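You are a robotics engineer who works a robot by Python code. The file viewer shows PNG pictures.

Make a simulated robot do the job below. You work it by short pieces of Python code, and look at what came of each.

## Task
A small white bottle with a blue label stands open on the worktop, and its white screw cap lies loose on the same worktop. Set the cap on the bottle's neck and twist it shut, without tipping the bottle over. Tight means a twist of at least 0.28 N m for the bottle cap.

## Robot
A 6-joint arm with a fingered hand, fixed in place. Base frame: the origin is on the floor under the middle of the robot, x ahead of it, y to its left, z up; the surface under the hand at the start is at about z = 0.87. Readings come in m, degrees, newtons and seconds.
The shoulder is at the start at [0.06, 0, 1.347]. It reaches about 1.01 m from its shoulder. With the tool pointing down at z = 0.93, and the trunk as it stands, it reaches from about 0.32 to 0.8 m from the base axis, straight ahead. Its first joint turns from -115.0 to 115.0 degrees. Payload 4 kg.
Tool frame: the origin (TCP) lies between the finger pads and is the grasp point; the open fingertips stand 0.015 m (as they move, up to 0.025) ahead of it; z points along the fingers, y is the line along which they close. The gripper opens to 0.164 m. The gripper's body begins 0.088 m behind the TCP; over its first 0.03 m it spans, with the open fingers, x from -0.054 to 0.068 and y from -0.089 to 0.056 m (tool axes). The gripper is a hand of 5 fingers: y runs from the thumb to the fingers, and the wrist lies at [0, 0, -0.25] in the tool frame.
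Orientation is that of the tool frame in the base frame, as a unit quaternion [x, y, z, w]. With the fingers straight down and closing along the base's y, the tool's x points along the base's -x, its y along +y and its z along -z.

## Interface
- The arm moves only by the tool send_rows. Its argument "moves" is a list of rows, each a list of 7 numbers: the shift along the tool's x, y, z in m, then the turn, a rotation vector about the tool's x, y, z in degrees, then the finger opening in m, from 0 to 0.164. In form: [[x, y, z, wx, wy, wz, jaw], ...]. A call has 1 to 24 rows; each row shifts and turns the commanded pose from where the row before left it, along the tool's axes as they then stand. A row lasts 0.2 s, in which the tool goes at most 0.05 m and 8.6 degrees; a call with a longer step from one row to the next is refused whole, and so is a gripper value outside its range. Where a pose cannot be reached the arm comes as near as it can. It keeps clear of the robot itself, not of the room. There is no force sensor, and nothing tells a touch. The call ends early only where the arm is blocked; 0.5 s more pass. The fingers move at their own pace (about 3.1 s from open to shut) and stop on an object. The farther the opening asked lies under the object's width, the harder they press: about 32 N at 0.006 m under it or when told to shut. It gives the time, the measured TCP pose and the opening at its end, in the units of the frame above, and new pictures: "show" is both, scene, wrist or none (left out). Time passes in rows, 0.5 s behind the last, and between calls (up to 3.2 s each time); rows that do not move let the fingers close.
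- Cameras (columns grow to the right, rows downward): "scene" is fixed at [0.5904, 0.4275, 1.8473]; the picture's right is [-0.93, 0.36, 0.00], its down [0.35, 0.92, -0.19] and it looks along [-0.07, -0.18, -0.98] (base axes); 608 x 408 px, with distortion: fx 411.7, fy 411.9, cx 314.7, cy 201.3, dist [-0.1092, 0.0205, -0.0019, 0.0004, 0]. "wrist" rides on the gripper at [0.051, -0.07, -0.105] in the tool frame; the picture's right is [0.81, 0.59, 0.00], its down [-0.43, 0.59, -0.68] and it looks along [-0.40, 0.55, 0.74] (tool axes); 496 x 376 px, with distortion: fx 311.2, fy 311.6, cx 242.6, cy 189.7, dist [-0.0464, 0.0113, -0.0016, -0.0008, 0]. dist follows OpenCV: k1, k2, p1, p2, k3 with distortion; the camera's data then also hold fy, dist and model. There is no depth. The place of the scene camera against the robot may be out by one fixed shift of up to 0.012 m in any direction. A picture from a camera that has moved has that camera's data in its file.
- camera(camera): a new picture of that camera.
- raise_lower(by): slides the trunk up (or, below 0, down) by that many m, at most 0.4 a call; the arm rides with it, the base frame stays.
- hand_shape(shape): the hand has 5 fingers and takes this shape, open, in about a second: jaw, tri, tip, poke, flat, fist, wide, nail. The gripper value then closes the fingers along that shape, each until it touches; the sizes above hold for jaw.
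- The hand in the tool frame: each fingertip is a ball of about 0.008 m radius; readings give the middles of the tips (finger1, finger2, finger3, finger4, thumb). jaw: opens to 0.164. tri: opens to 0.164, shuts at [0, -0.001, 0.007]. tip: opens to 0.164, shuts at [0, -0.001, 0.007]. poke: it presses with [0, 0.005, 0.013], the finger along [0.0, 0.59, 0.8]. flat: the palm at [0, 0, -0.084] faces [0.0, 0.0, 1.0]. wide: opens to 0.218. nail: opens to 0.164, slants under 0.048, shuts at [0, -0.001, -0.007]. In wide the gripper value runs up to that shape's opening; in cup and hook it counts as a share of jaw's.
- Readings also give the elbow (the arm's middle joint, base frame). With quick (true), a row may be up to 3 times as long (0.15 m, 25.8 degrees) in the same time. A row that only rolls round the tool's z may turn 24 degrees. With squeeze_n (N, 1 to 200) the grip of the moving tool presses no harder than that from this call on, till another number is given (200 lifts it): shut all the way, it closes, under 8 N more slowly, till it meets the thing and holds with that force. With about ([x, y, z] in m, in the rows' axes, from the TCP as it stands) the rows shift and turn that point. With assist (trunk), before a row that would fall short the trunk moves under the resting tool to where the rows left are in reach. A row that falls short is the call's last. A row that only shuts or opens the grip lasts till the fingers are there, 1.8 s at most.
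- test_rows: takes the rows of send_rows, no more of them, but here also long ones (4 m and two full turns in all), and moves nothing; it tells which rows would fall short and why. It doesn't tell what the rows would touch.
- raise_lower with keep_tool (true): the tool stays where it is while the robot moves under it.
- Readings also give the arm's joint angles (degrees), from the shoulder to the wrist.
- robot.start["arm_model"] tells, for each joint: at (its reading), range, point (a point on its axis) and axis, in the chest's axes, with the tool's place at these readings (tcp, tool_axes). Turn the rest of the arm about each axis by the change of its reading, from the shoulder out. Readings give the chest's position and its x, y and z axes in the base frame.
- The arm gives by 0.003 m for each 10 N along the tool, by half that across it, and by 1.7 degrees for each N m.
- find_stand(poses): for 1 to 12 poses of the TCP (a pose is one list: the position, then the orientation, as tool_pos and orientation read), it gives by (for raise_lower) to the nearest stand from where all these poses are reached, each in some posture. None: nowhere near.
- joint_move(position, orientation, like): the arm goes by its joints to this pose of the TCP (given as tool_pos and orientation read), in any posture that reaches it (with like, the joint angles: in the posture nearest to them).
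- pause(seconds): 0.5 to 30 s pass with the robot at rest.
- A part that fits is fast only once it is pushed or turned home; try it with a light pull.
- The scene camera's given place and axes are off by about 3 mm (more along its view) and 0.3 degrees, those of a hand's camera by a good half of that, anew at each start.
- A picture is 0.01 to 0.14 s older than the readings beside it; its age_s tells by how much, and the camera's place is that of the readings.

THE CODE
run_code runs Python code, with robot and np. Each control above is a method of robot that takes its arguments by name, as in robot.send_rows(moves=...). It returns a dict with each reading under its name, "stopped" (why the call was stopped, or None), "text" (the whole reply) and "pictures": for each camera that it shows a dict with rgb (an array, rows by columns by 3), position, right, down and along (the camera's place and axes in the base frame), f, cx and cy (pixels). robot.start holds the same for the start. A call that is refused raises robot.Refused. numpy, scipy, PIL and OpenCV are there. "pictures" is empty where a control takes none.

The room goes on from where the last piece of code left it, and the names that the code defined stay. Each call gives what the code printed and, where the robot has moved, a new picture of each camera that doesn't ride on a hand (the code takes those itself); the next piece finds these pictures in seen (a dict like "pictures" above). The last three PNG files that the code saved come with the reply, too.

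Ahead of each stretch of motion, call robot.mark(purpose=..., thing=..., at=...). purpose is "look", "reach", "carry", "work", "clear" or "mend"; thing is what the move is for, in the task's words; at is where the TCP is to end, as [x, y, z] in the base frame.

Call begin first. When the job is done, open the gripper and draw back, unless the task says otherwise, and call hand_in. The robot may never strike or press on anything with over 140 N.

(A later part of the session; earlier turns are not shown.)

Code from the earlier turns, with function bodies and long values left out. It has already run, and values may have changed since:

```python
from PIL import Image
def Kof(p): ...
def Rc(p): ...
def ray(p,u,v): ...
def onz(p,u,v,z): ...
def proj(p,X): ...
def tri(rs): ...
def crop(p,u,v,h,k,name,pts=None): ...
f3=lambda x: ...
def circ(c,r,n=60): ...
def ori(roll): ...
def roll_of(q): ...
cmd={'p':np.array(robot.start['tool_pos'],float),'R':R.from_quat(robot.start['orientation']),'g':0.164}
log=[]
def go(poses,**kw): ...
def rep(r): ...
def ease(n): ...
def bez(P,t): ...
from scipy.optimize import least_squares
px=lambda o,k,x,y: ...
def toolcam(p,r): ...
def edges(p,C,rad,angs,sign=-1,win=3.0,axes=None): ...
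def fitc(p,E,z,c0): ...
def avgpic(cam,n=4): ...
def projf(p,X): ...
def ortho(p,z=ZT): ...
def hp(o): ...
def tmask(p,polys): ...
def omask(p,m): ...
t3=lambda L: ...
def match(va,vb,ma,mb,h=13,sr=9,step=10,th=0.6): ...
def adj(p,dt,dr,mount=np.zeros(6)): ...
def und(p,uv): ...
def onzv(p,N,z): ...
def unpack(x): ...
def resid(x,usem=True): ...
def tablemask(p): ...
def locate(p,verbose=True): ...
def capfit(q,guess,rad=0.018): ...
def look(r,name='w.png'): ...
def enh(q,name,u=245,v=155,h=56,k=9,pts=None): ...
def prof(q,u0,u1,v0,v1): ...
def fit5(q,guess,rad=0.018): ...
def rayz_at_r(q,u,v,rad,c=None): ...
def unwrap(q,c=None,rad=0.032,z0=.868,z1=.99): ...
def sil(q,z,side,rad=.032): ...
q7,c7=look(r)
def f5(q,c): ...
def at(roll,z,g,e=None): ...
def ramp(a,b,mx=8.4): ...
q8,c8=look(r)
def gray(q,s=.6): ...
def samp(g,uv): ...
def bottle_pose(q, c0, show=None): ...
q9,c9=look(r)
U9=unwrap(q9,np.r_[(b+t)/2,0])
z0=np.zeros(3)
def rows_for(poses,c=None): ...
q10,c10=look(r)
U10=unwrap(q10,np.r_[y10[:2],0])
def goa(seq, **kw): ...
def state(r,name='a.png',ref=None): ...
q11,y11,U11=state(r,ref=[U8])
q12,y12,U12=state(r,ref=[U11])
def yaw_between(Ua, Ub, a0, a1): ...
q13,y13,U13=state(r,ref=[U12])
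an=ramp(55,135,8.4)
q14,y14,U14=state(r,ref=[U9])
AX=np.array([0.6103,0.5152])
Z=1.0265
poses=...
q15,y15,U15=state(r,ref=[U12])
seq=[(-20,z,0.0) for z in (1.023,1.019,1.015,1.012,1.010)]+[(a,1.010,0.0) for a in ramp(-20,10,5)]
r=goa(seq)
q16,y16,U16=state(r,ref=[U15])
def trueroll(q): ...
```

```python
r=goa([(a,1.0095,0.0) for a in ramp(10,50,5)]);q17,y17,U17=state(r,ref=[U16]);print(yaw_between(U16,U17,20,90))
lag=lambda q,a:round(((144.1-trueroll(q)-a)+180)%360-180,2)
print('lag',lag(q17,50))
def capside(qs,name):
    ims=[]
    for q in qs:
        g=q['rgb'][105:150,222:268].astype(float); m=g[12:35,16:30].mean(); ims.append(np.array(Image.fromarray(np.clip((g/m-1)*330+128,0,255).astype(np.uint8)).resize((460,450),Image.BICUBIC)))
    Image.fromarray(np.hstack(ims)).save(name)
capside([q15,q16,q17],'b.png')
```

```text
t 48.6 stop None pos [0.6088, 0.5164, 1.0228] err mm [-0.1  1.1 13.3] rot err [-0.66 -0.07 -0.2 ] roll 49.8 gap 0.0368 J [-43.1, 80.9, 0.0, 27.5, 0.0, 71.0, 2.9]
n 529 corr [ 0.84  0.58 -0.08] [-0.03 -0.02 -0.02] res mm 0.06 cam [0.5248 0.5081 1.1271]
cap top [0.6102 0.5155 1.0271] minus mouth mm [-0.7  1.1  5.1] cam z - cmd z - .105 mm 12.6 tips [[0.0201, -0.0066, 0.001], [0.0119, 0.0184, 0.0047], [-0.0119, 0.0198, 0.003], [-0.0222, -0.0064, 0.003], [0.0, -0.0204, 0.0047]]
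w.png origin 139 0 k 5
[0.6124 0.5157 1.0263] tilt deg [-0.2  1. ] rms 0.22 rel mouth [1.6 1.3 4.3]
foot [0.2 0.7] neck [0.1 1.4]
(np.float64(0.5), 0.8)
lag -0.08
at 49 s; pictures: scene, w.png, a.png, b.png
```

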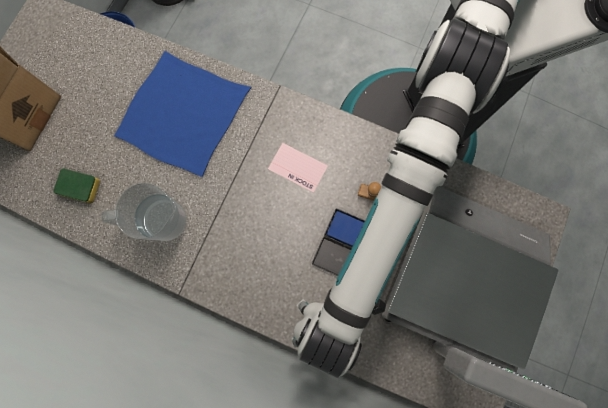

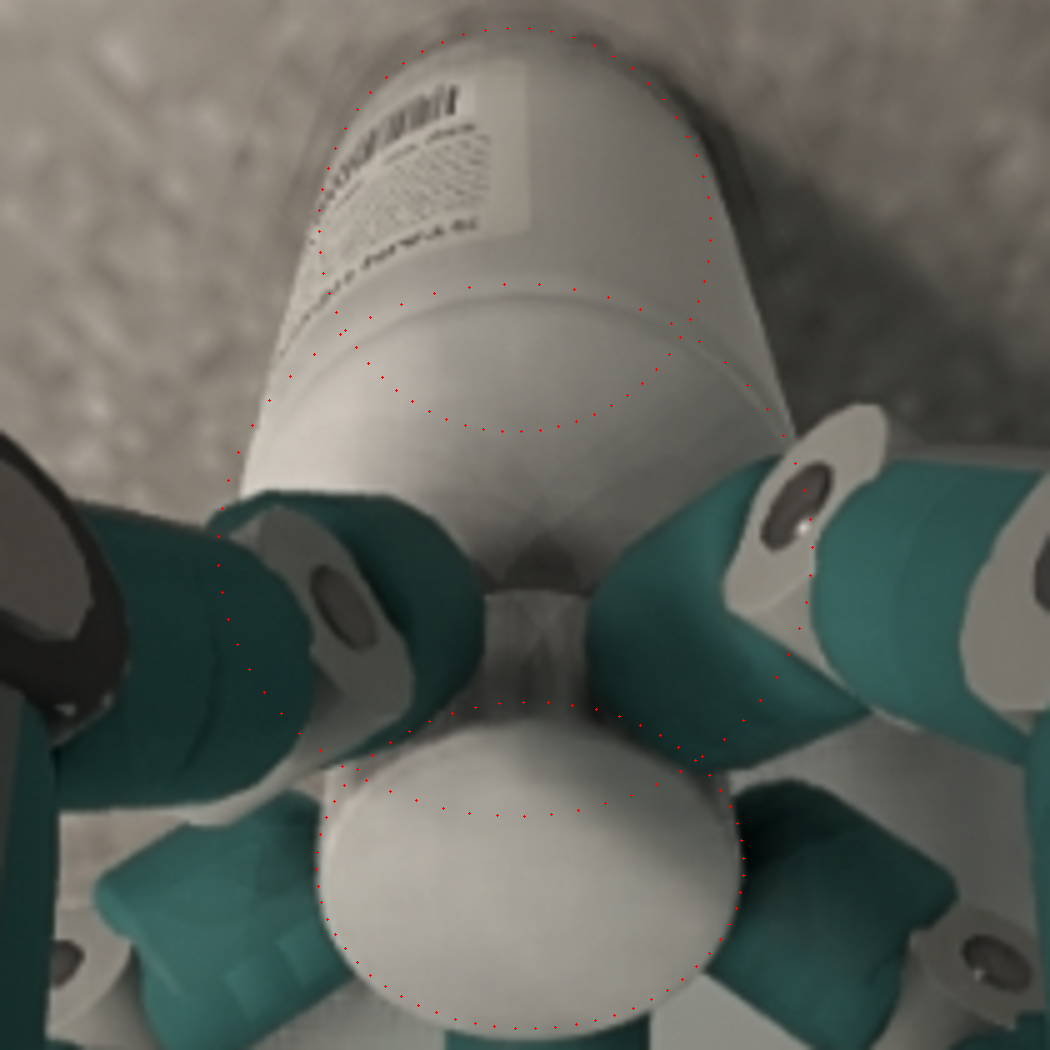

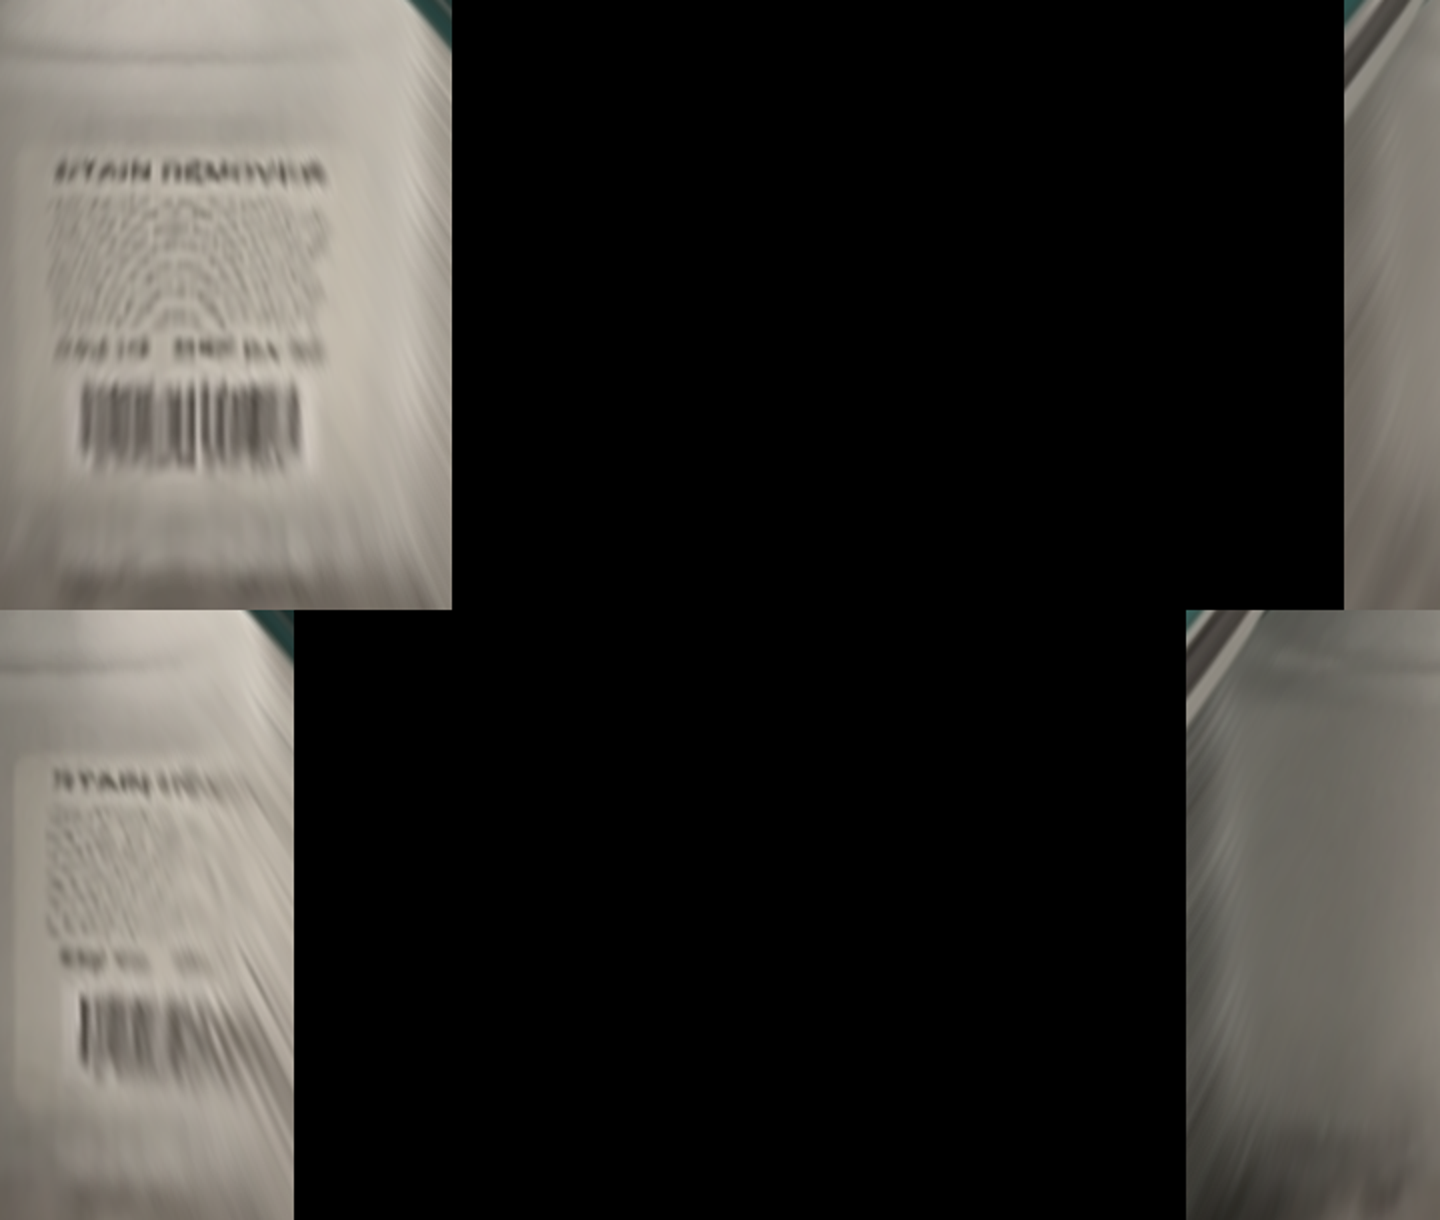

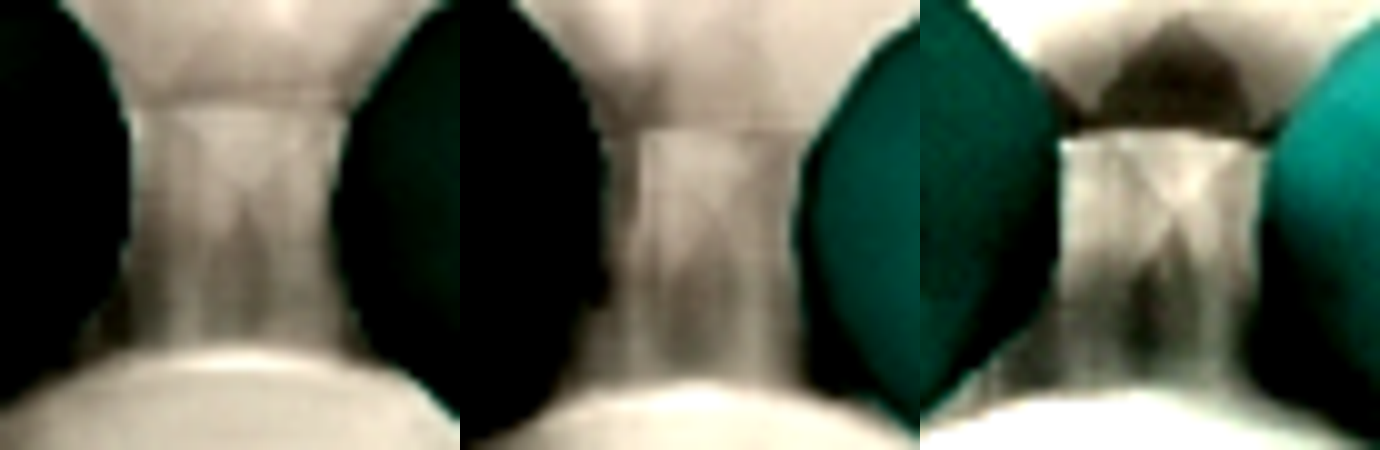

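```python
an=ramp(50,105,6)
r=goa([(a,z,0.0) for a,z in zip(an,np.linspace(1.0094,1.0088,len(an)))]);q18,y18,U18=state(r,ref=[U14]);print(yaw_between(U14,U18,520,600),'lag',lag(q18,105))
```

```text
t 51.2 stop None pos [0.6107, 0.5175, 1.0222] err mm [ 1.1  1.1 13.4] rot err [ 0.02  0.16 -0.14] roll 104.86 gap 0.0369 J [-43.1, 82.8, 0.0, 24.0, 0.1, 72.9, 57.9]
n 93 corr [ 0.41 -0.06  1.68] [ 0.27  0.01 -0.04] res mm 0.14 cam [0.5563 0.5818 1.1285]
cap top [0.6111 0.5164 1.0277] minus mouth mm [0.3 2.1 5.7] cam z - cmd z - .105 mm 14.7 tips [[0.0201, -0.0066, 0.001], [0.0113, 0.019, 0.0048], [-0.0119, 0.0198, 0.003], [-0.0222, -0.0064, 0.003], [0.0, -0.0204, 0.0047]]
w.png origin 139 0 k 5
[0.612  0.5151 1.027 ] tilt deg [ 0.1 -0.3] rms 0.12 rel mouth [1.2 0.8 4.9]
foot [2.1 2.8] neck [ 0.2 -0.1]
(np.float64(4.0), 0.86) lag 0.0
at 51 s; pictures: scene, w.png, a.png
```

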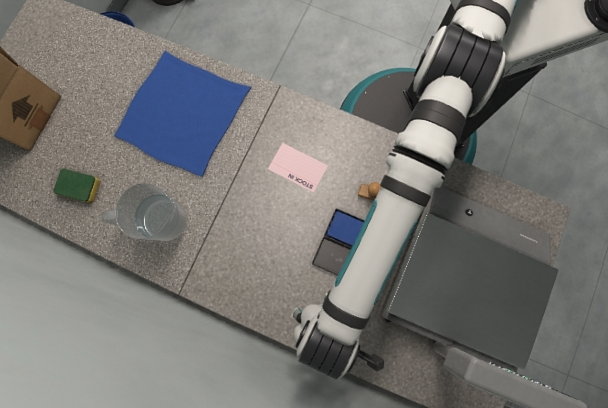

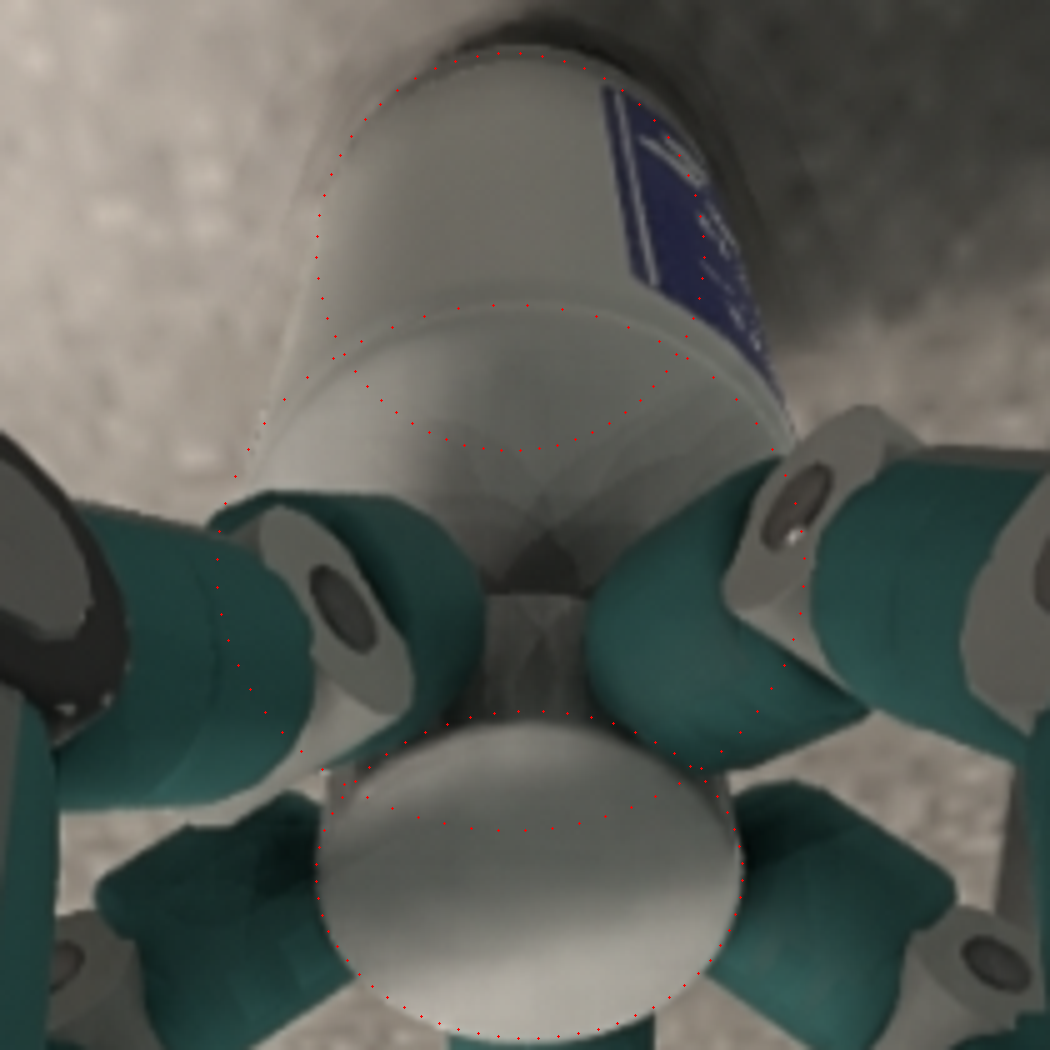

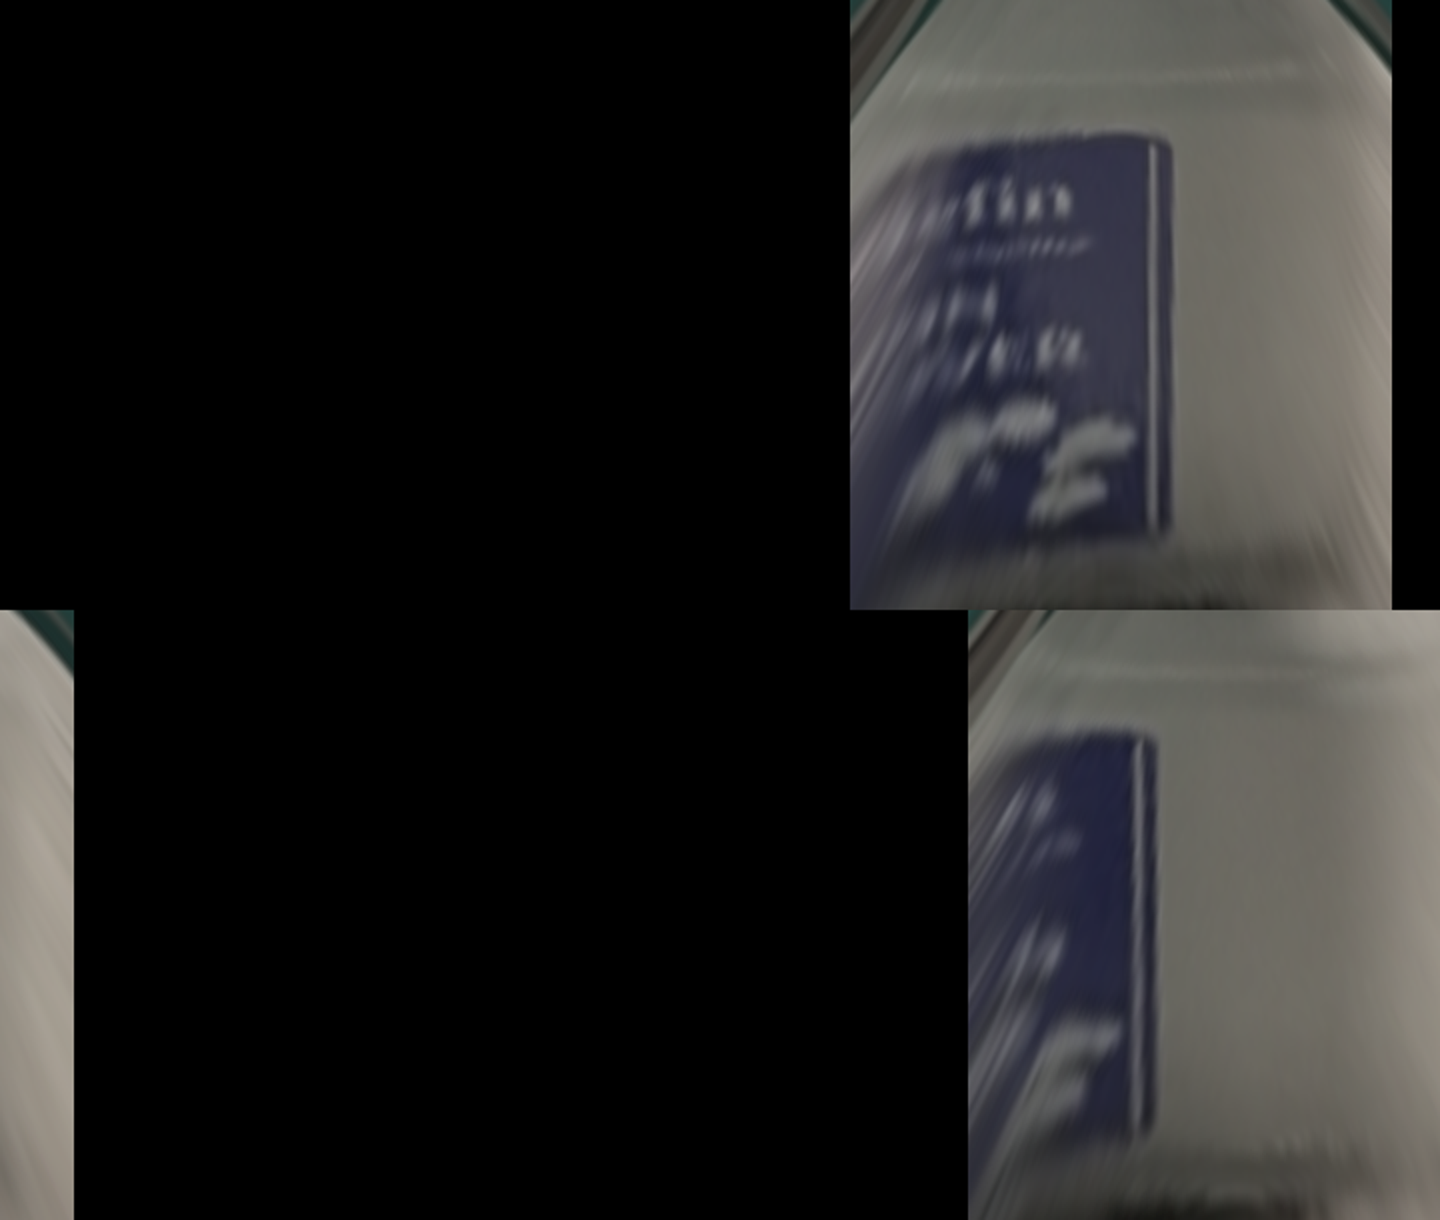

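```python
an=ramp(105,139,6)
r=goa([(a,z,0.0) for a,z in zip(an,np.linspace(1.0087,1.0084,len(an)))]);q19,y19,U19=state(r,ref=[U18]);print(yaw_between(U18,U19,530,600),'lag',lag(q19,139))
```

```text
t 52.9 stop None pos [0.6112, 0.5177, 1.0217] err mm [ 0.8  1.1 13.3] rot err [-0.05  0.47 -0.11] roll 138.89 gap 0.0369 J [-43.1, 82.3, 0.0, 25.1, 0.0, 72.1, 92.0]
n 330 corr [ 0.23 -0.41  1.2 ] [-0.04 -0.02 -0.01] res mm 0.11 cam [0.6024 0.6018 1.1268]
cap top [0.6116 0.5154 1.0249] minus mouth mm [0.7 1.1 2.9] cam z - cmd z - .105 mm 13.4 tips [[0.0201, -0.0066, 0.001], [0.0113, 0.019, 0.0048], [-0.0119, 0.0198, 0.003], [-0.0222, -0.0064, 0.003], [0.0, -0.0204, 0.0047]]
w.png origin 139 0 k 5
[0.6117 0.5151 1.0253] tilt deg [-0.  -0.5] rms 0.23 rel mouth [0.8 0.8 3.3]
foot [0.8 2.6] neck [0.8 1.1]
(np.float64(0.0), 0.93) lag 0.01
at 53 s; pictures: scene, w.png, a.png
```

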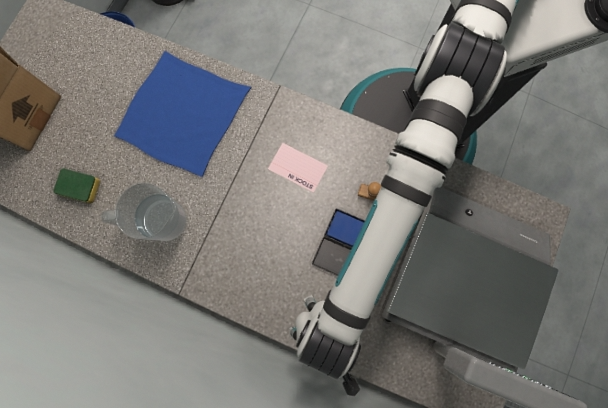

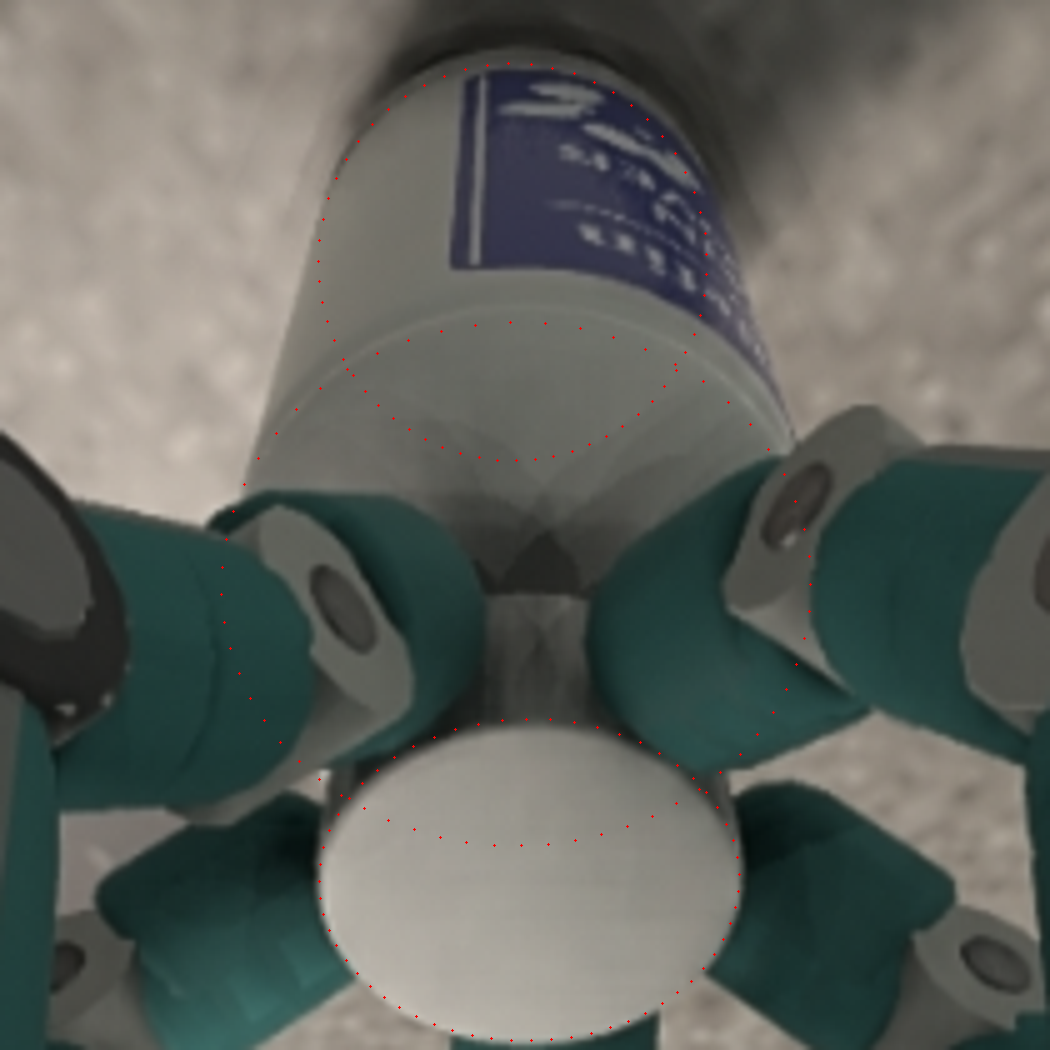

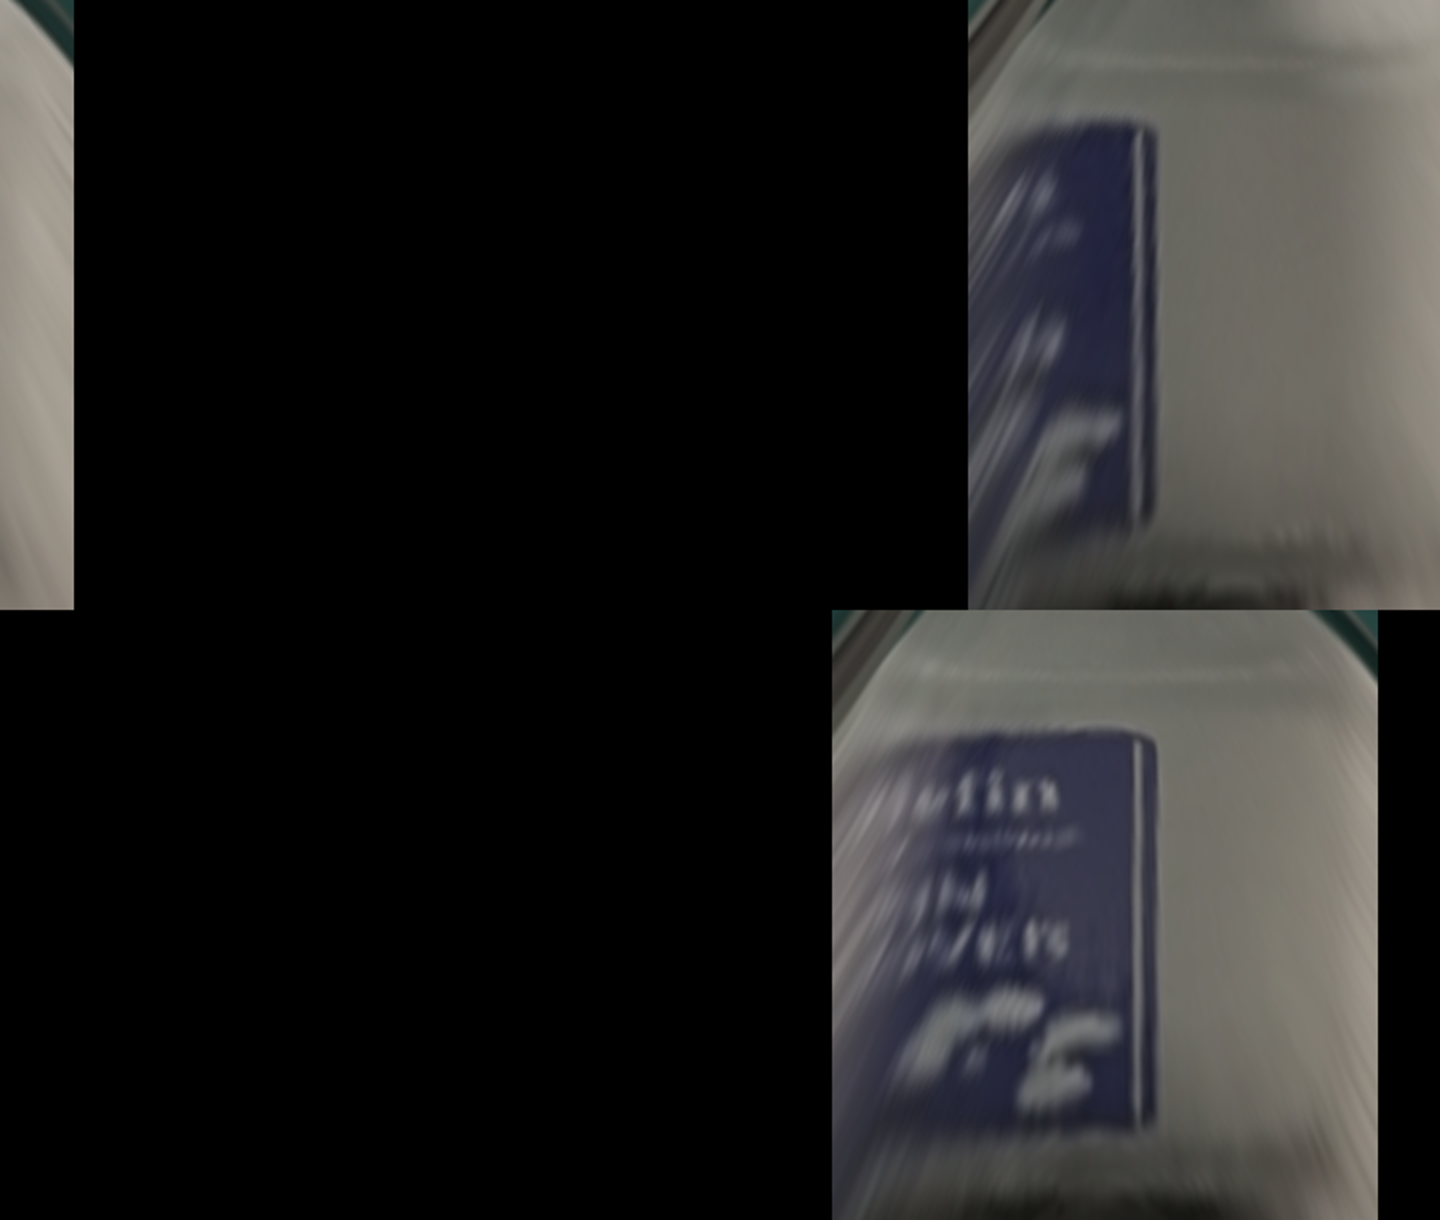

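```python
robot.mark(purpose='reach',thing='white screw cap',at=[float(AX[0]),float(AX[1]),1.025])
poses=[at(139,1.014,0.0),at(139,1.020,0.0),at(139,1.0225,0.0),at(139,1.0225,0.052)]
AX=np.array([0.6110,0.5156]);Z=1.0248
poses+=[at(131,Z,0.052,z0)]+[at(a,Z,0.052,z0) for a in np.linspace(131,-102,11)[1:]]+[at(-110,Z,0.046),at(-110,Z,0.046),at(-110,Z,0.0)]+[at(-110,Z,0.0)]*2
r=go(poses);q20,y20,U20=state(r,ref=[U10]);print('lag',lag(q20,-110))
```

```text
t 58.8 stop None pos [0.6124, 0.5149, 1.0259] err mm [ 0.1 -0.1  1.1] rot err [-0.48 -0.08  0.05] roll -109.95 gap 0.0404 J [-42.8, 81.2, 0.0, 26.3, 0.2, 72.6, -157.2]
n 133 corr [ 0.07 -0.53 -0.38] [0.11 0.04 0.02] res mm 0.1 cam [0.696  0.4911 1.1295]
cap top [0.6126 0.5138 1.0263] minus mouth mm [ 1.8 -0.5  4.3] cam z - cmd z - .105 mm -0.3 tips [[0.0216, -0.0078, 0.004], [0.0134, 0.0172, 0.0039], [-0.0125, 0.0175, 0.0036], [-0.0199, -0.0084, 0.0039], [0.0005, -0.0227, 0.0041]]
w.png origin 139 0 k 5
[0.6124 0.5139 1.026 ] tilt deg [ 0.5 -0.6] rms 0.41 rel mouth [ 1.6 -0.5  3.9]
foot [ 1.9 -0.8] neck [ 1.9 -0.9]
lag 0.02
at 59 s; pictures: scene, w.png, a.png
```

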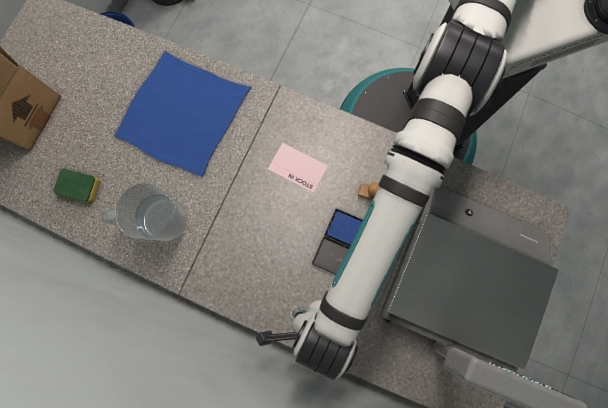

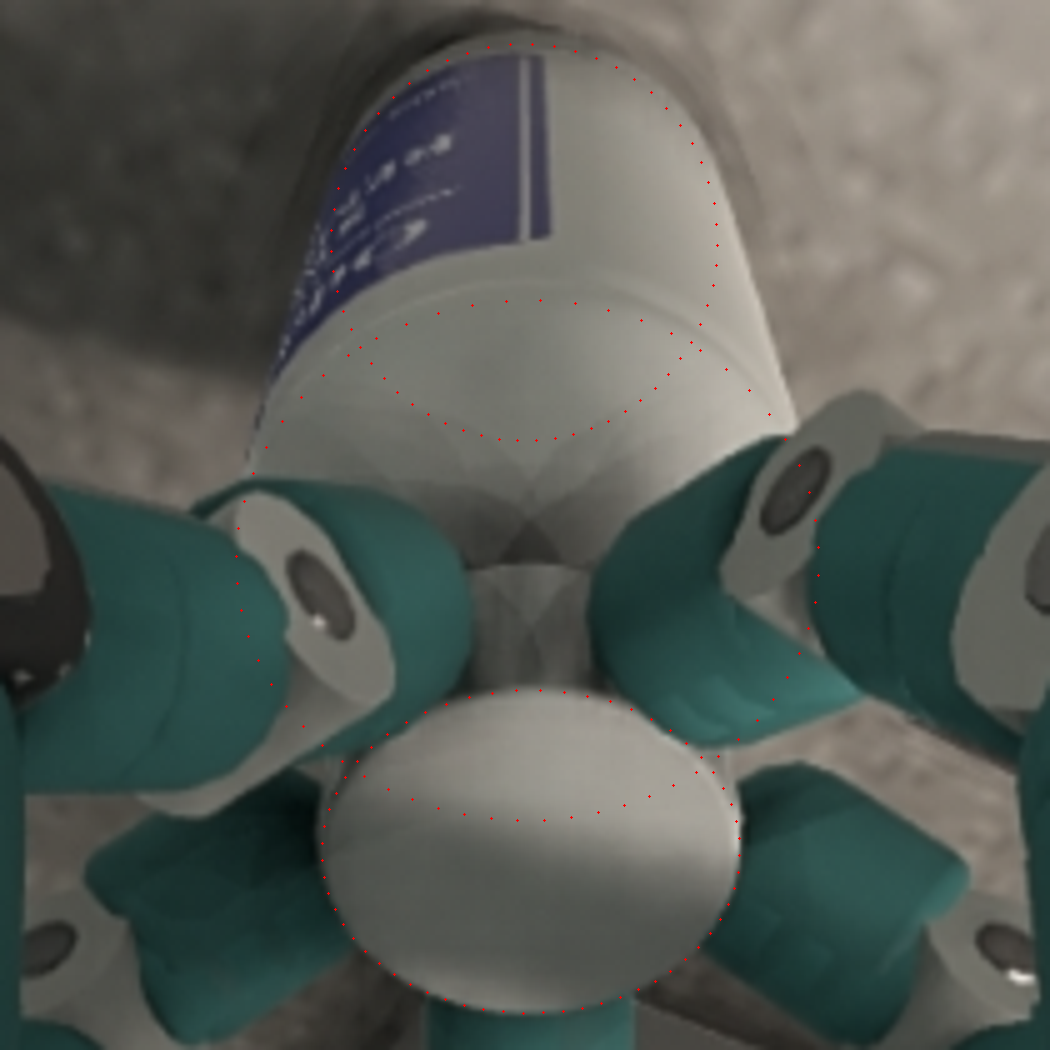

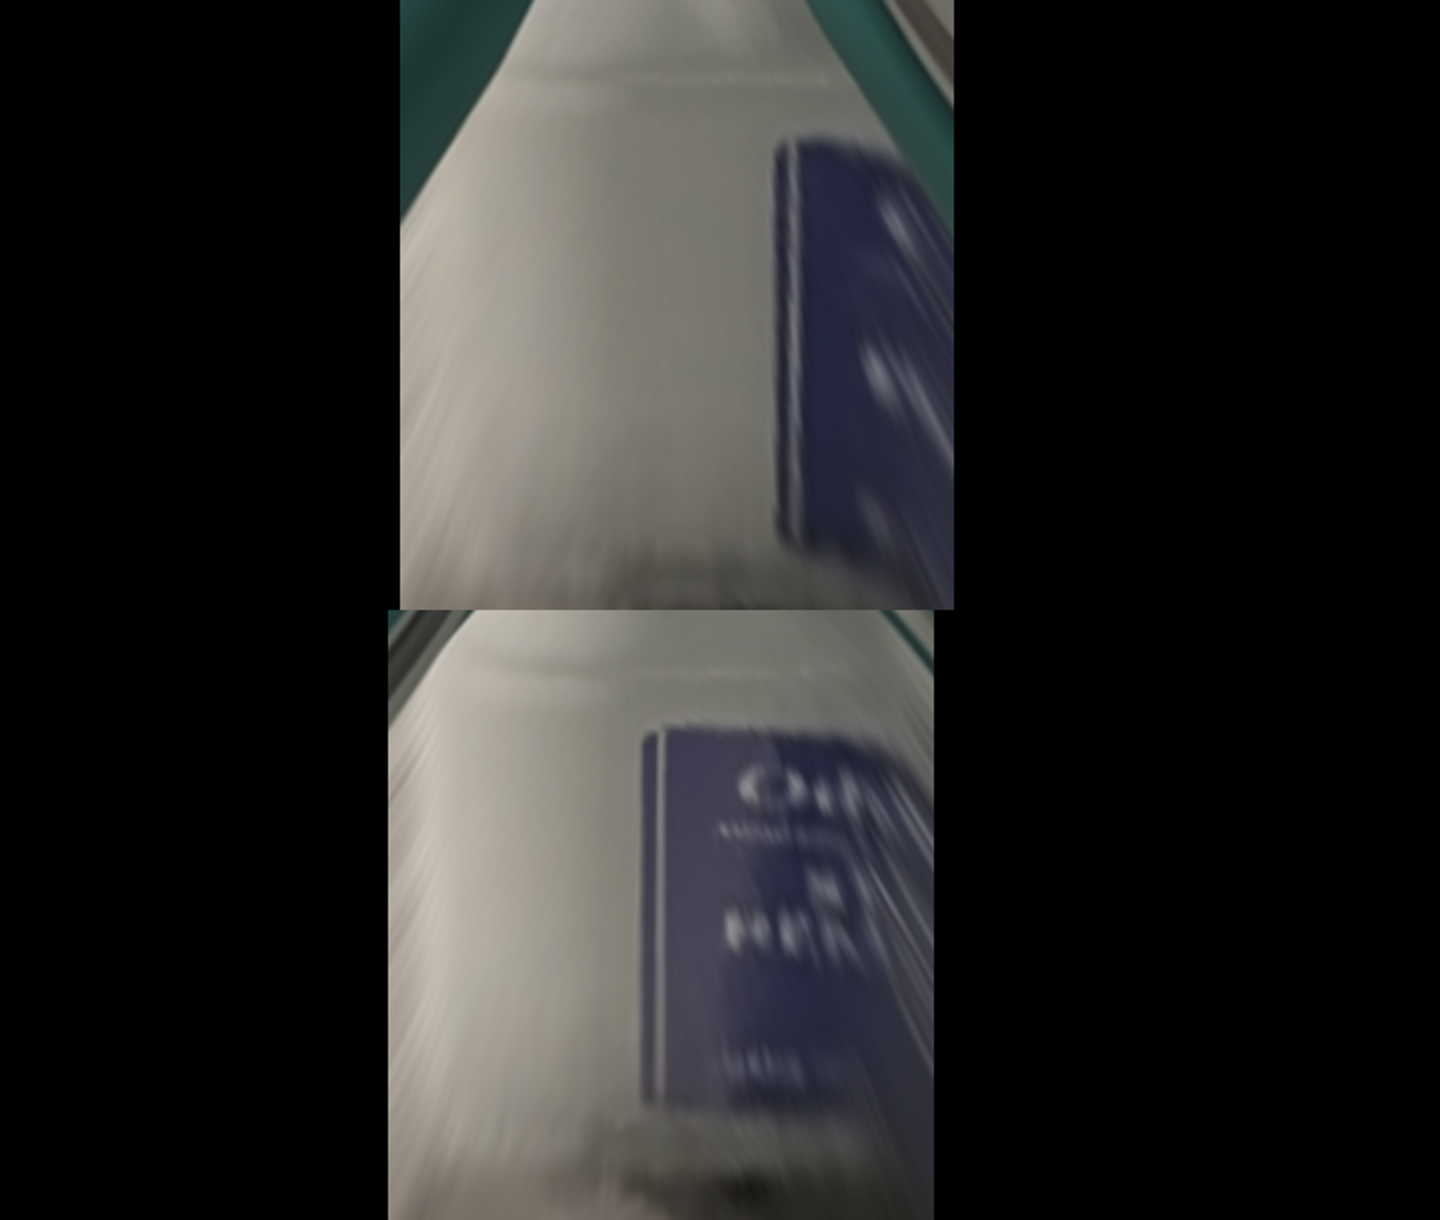

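```python
ecc=np.array([-0.0002,-0.0001,0]);AX=(cmd['p']+cmd['R'].apply(ecc))[:2].copy();print(AX)
robot.mark(purpose='work',thing='white screw cap',at=[float(AX[0]),float(AX[1]),1.008])
an=ramp(-110,0,7)
seq=[(-110,z,0.0) for z in (1.021,1.016,1.012,1.009)]+[(a,z,0.0) for a,z in zip(an,np.linspace(1.0088,1.0075,len(an)))]
r=goa(seq);q21,y21,U21=state(r,ref=[U16]);print(yaw_between(U16,U21,50,150),'lag',lag(q21,0))
```

```text
[0.61230728 0.51522447]
t 63.4 stop None pos [0.6129, 0.5158, 1.0213] err mm [ 0.8  0.5 13.8] rot err [-0.23 -0.46 -0.34] roll -0.34 gap 0.0402 J [-42.9, 82.6, 0.0, 24.4, 0.0, 72.5, -47.4]
n 493 corr [0.53 0.03 0.95] [-0.04 -0.07  0.06] res mm 0.08 cam [0.5642 0.4444 1.1256]
cap top [0.6128 0.5149 1.0244] minus mouth mm [2.  0.5 2.4] cam z - cmd z - .105 mm 13.1 tips [[0.0208, -0.0114, 0.0032], [0.0184, 0.013, 0.0045], [-0.0076, 0.0198, 0.0031], [-0.0212, -0.0027, 0.0037], [-0.0005, -0.0235, 0.003]]
w.png origin 139 0 k 5
[0.6128 0.5148 1.0244] tilt deg [-0.  -0.4] rms 0.19 rel mouth [2.  0.5 2.3]
foot [ 1.5 -0.4] neck [ 1.1 -0.3]
(np.float64(14.5), 0.77) lag -0.26
at 63 s; pictures: scene, w.png, a.png
```

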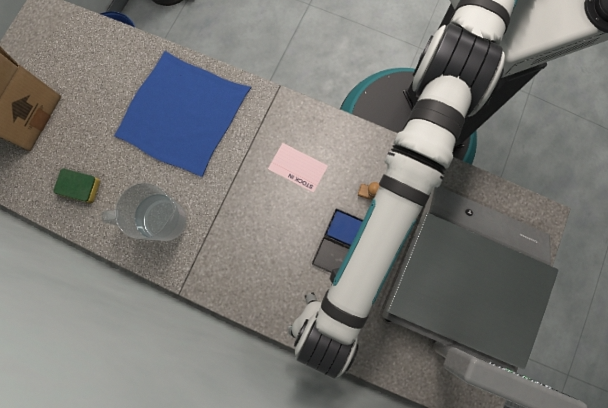

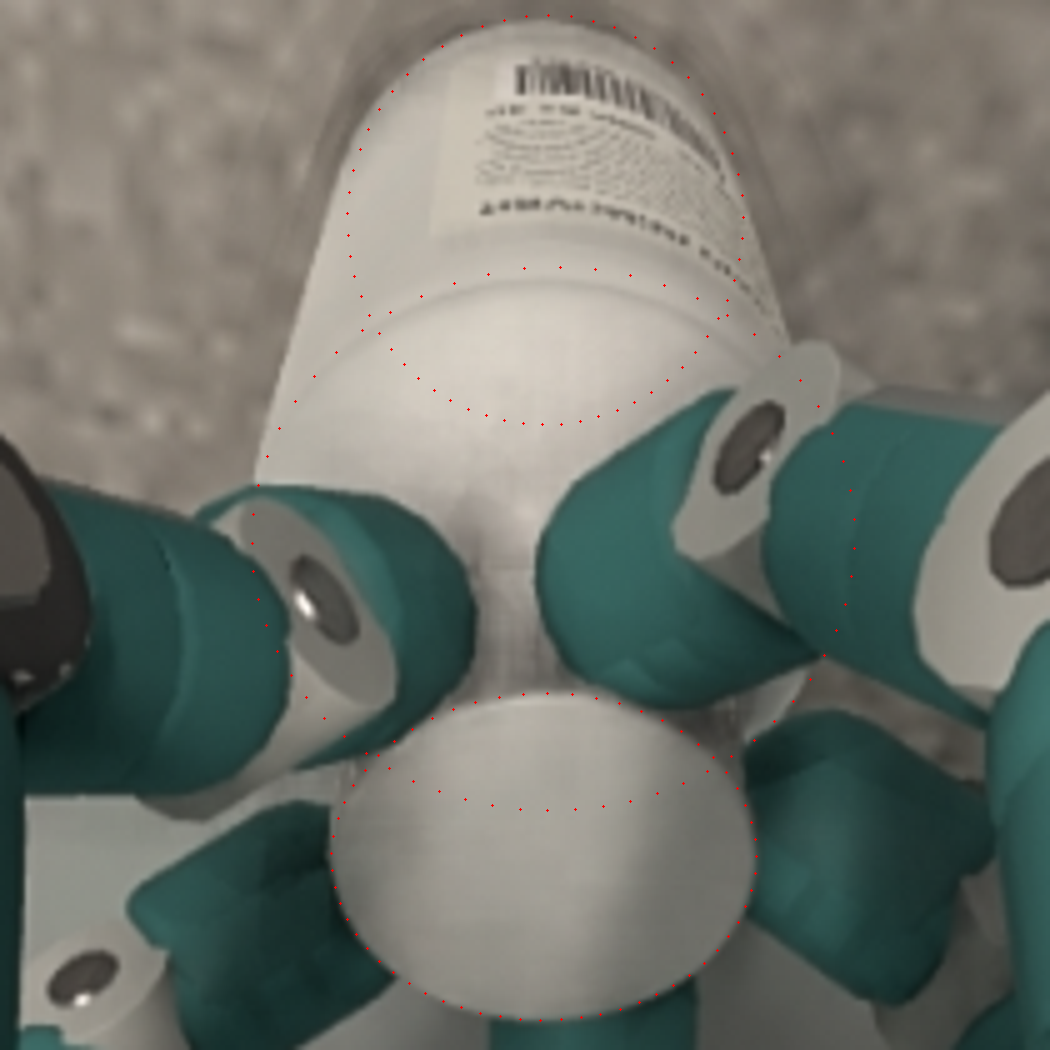

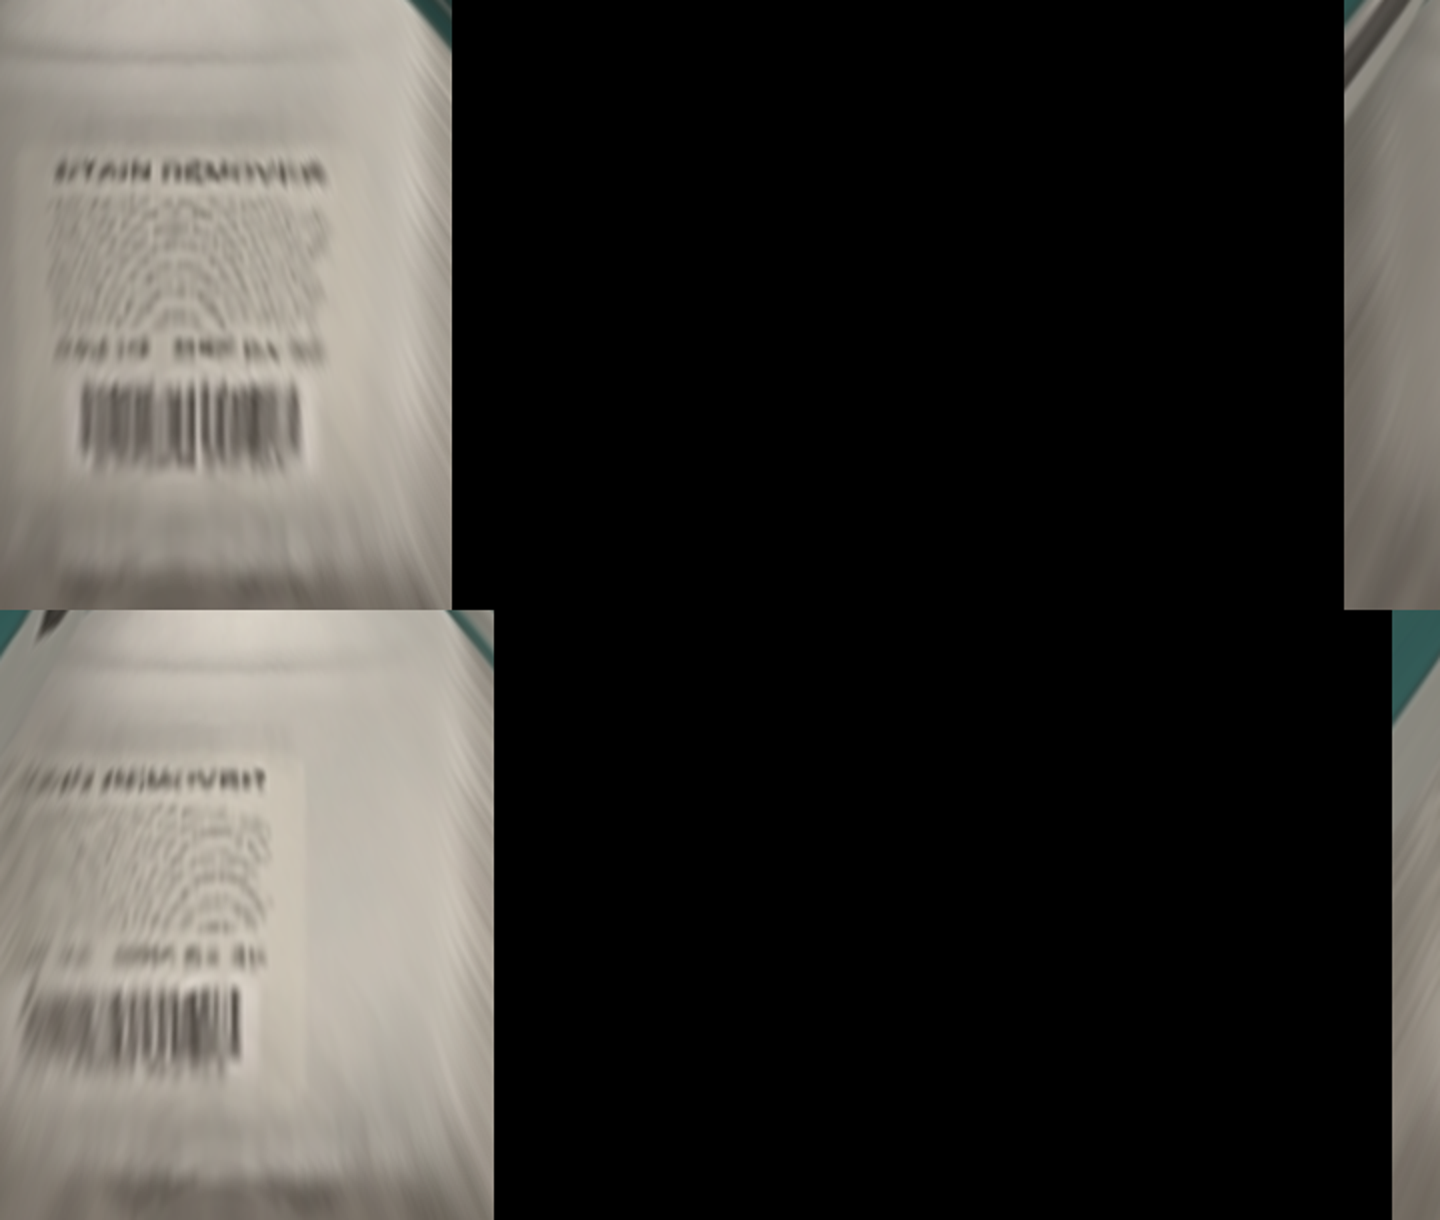

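```python
def twist(r):
    T_=np.array(r['fingertips']);c=least_squares(lambda a:np.hypot(T_[:,0]-a[0],T_[:,1]-a[1])-a[2],[0,0,.022]).x
    return np.round((np.degrees(np.arctan2(T_[:,1]-c[1],T_[:,0]-c[0]))-[-18,54,126,198,270]+180)%360-180,1),np.round(c*1e3,1)
print(twist(log[-2]),twist(log[-1]))
robot.mark(purpose='work',thing='white screw cap',at=[float(AX[0]),float(AX[1]),1.003])
seq=[(0,z,0.0) for z in (1.005,1.003)]+[(a,1.003,0.0) for a in ramp(0,20,4)]
r=goa(seq);q22,y22,U22=state(r,ref=[U21]);print(yaw_between(U21,U22,40,130),'lag',lag(q22,20),twist(r))
```

```text
(array([-1. ,  0.2, -0.1,  2.9, -0.3]), array([ 0.6, -0.6, 22.1])) (array([ -9.6, -15.1, -13.6, -13.7,  -3.8]), array([ 1. , -1. , 22.4]))
t 65.2 stop None pos [0.6127, 0.5162, 1.02] err mm [ 0.5  0.8 17. ] rot err [-0.6  -0.13 -0.66] roll 19.34 gap 0.0402 J [-42.9, 82.4, 0.0, 25.1, 0.2, 71.9, -27.7]
n 636 corr [0.77 0.49 1.62] [ 0.06 -0.03  0.08] res mm 0.08 cam [0.5426 0.4644 1.1243]
cap top [0.611  0.5153 1.0247] minus mouth mm [0.1 1.  2.6] cam z - cmd z - .105 mm 16.3 tips [[0.0196, -0.0158, 0.003], [0.0203, 0.0107, 0.0031], [-0.0038, 0.0209, 0.0018], [-0.0202, -0.001, 0.002], [0.0004, -0.0221, 0.0025]]
w.png origin 139 0 k 5
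[0.6115 0.5159 1.0238] tilt deg [-0.9 -0.2] rms 0.2 rel mouth [0.7 1.5 1.8]
foot [-0.2  0.5] neck [-0.9  1. ]
(np.float64(11.5), 0.83) lag -0.46 (array([-22.7, -21.9, -20.8, -17.3,  -4.5]), array([ 2.1, -0.7, 22.1]))
at 65 s; pictures: scene, w.png, a.png
```

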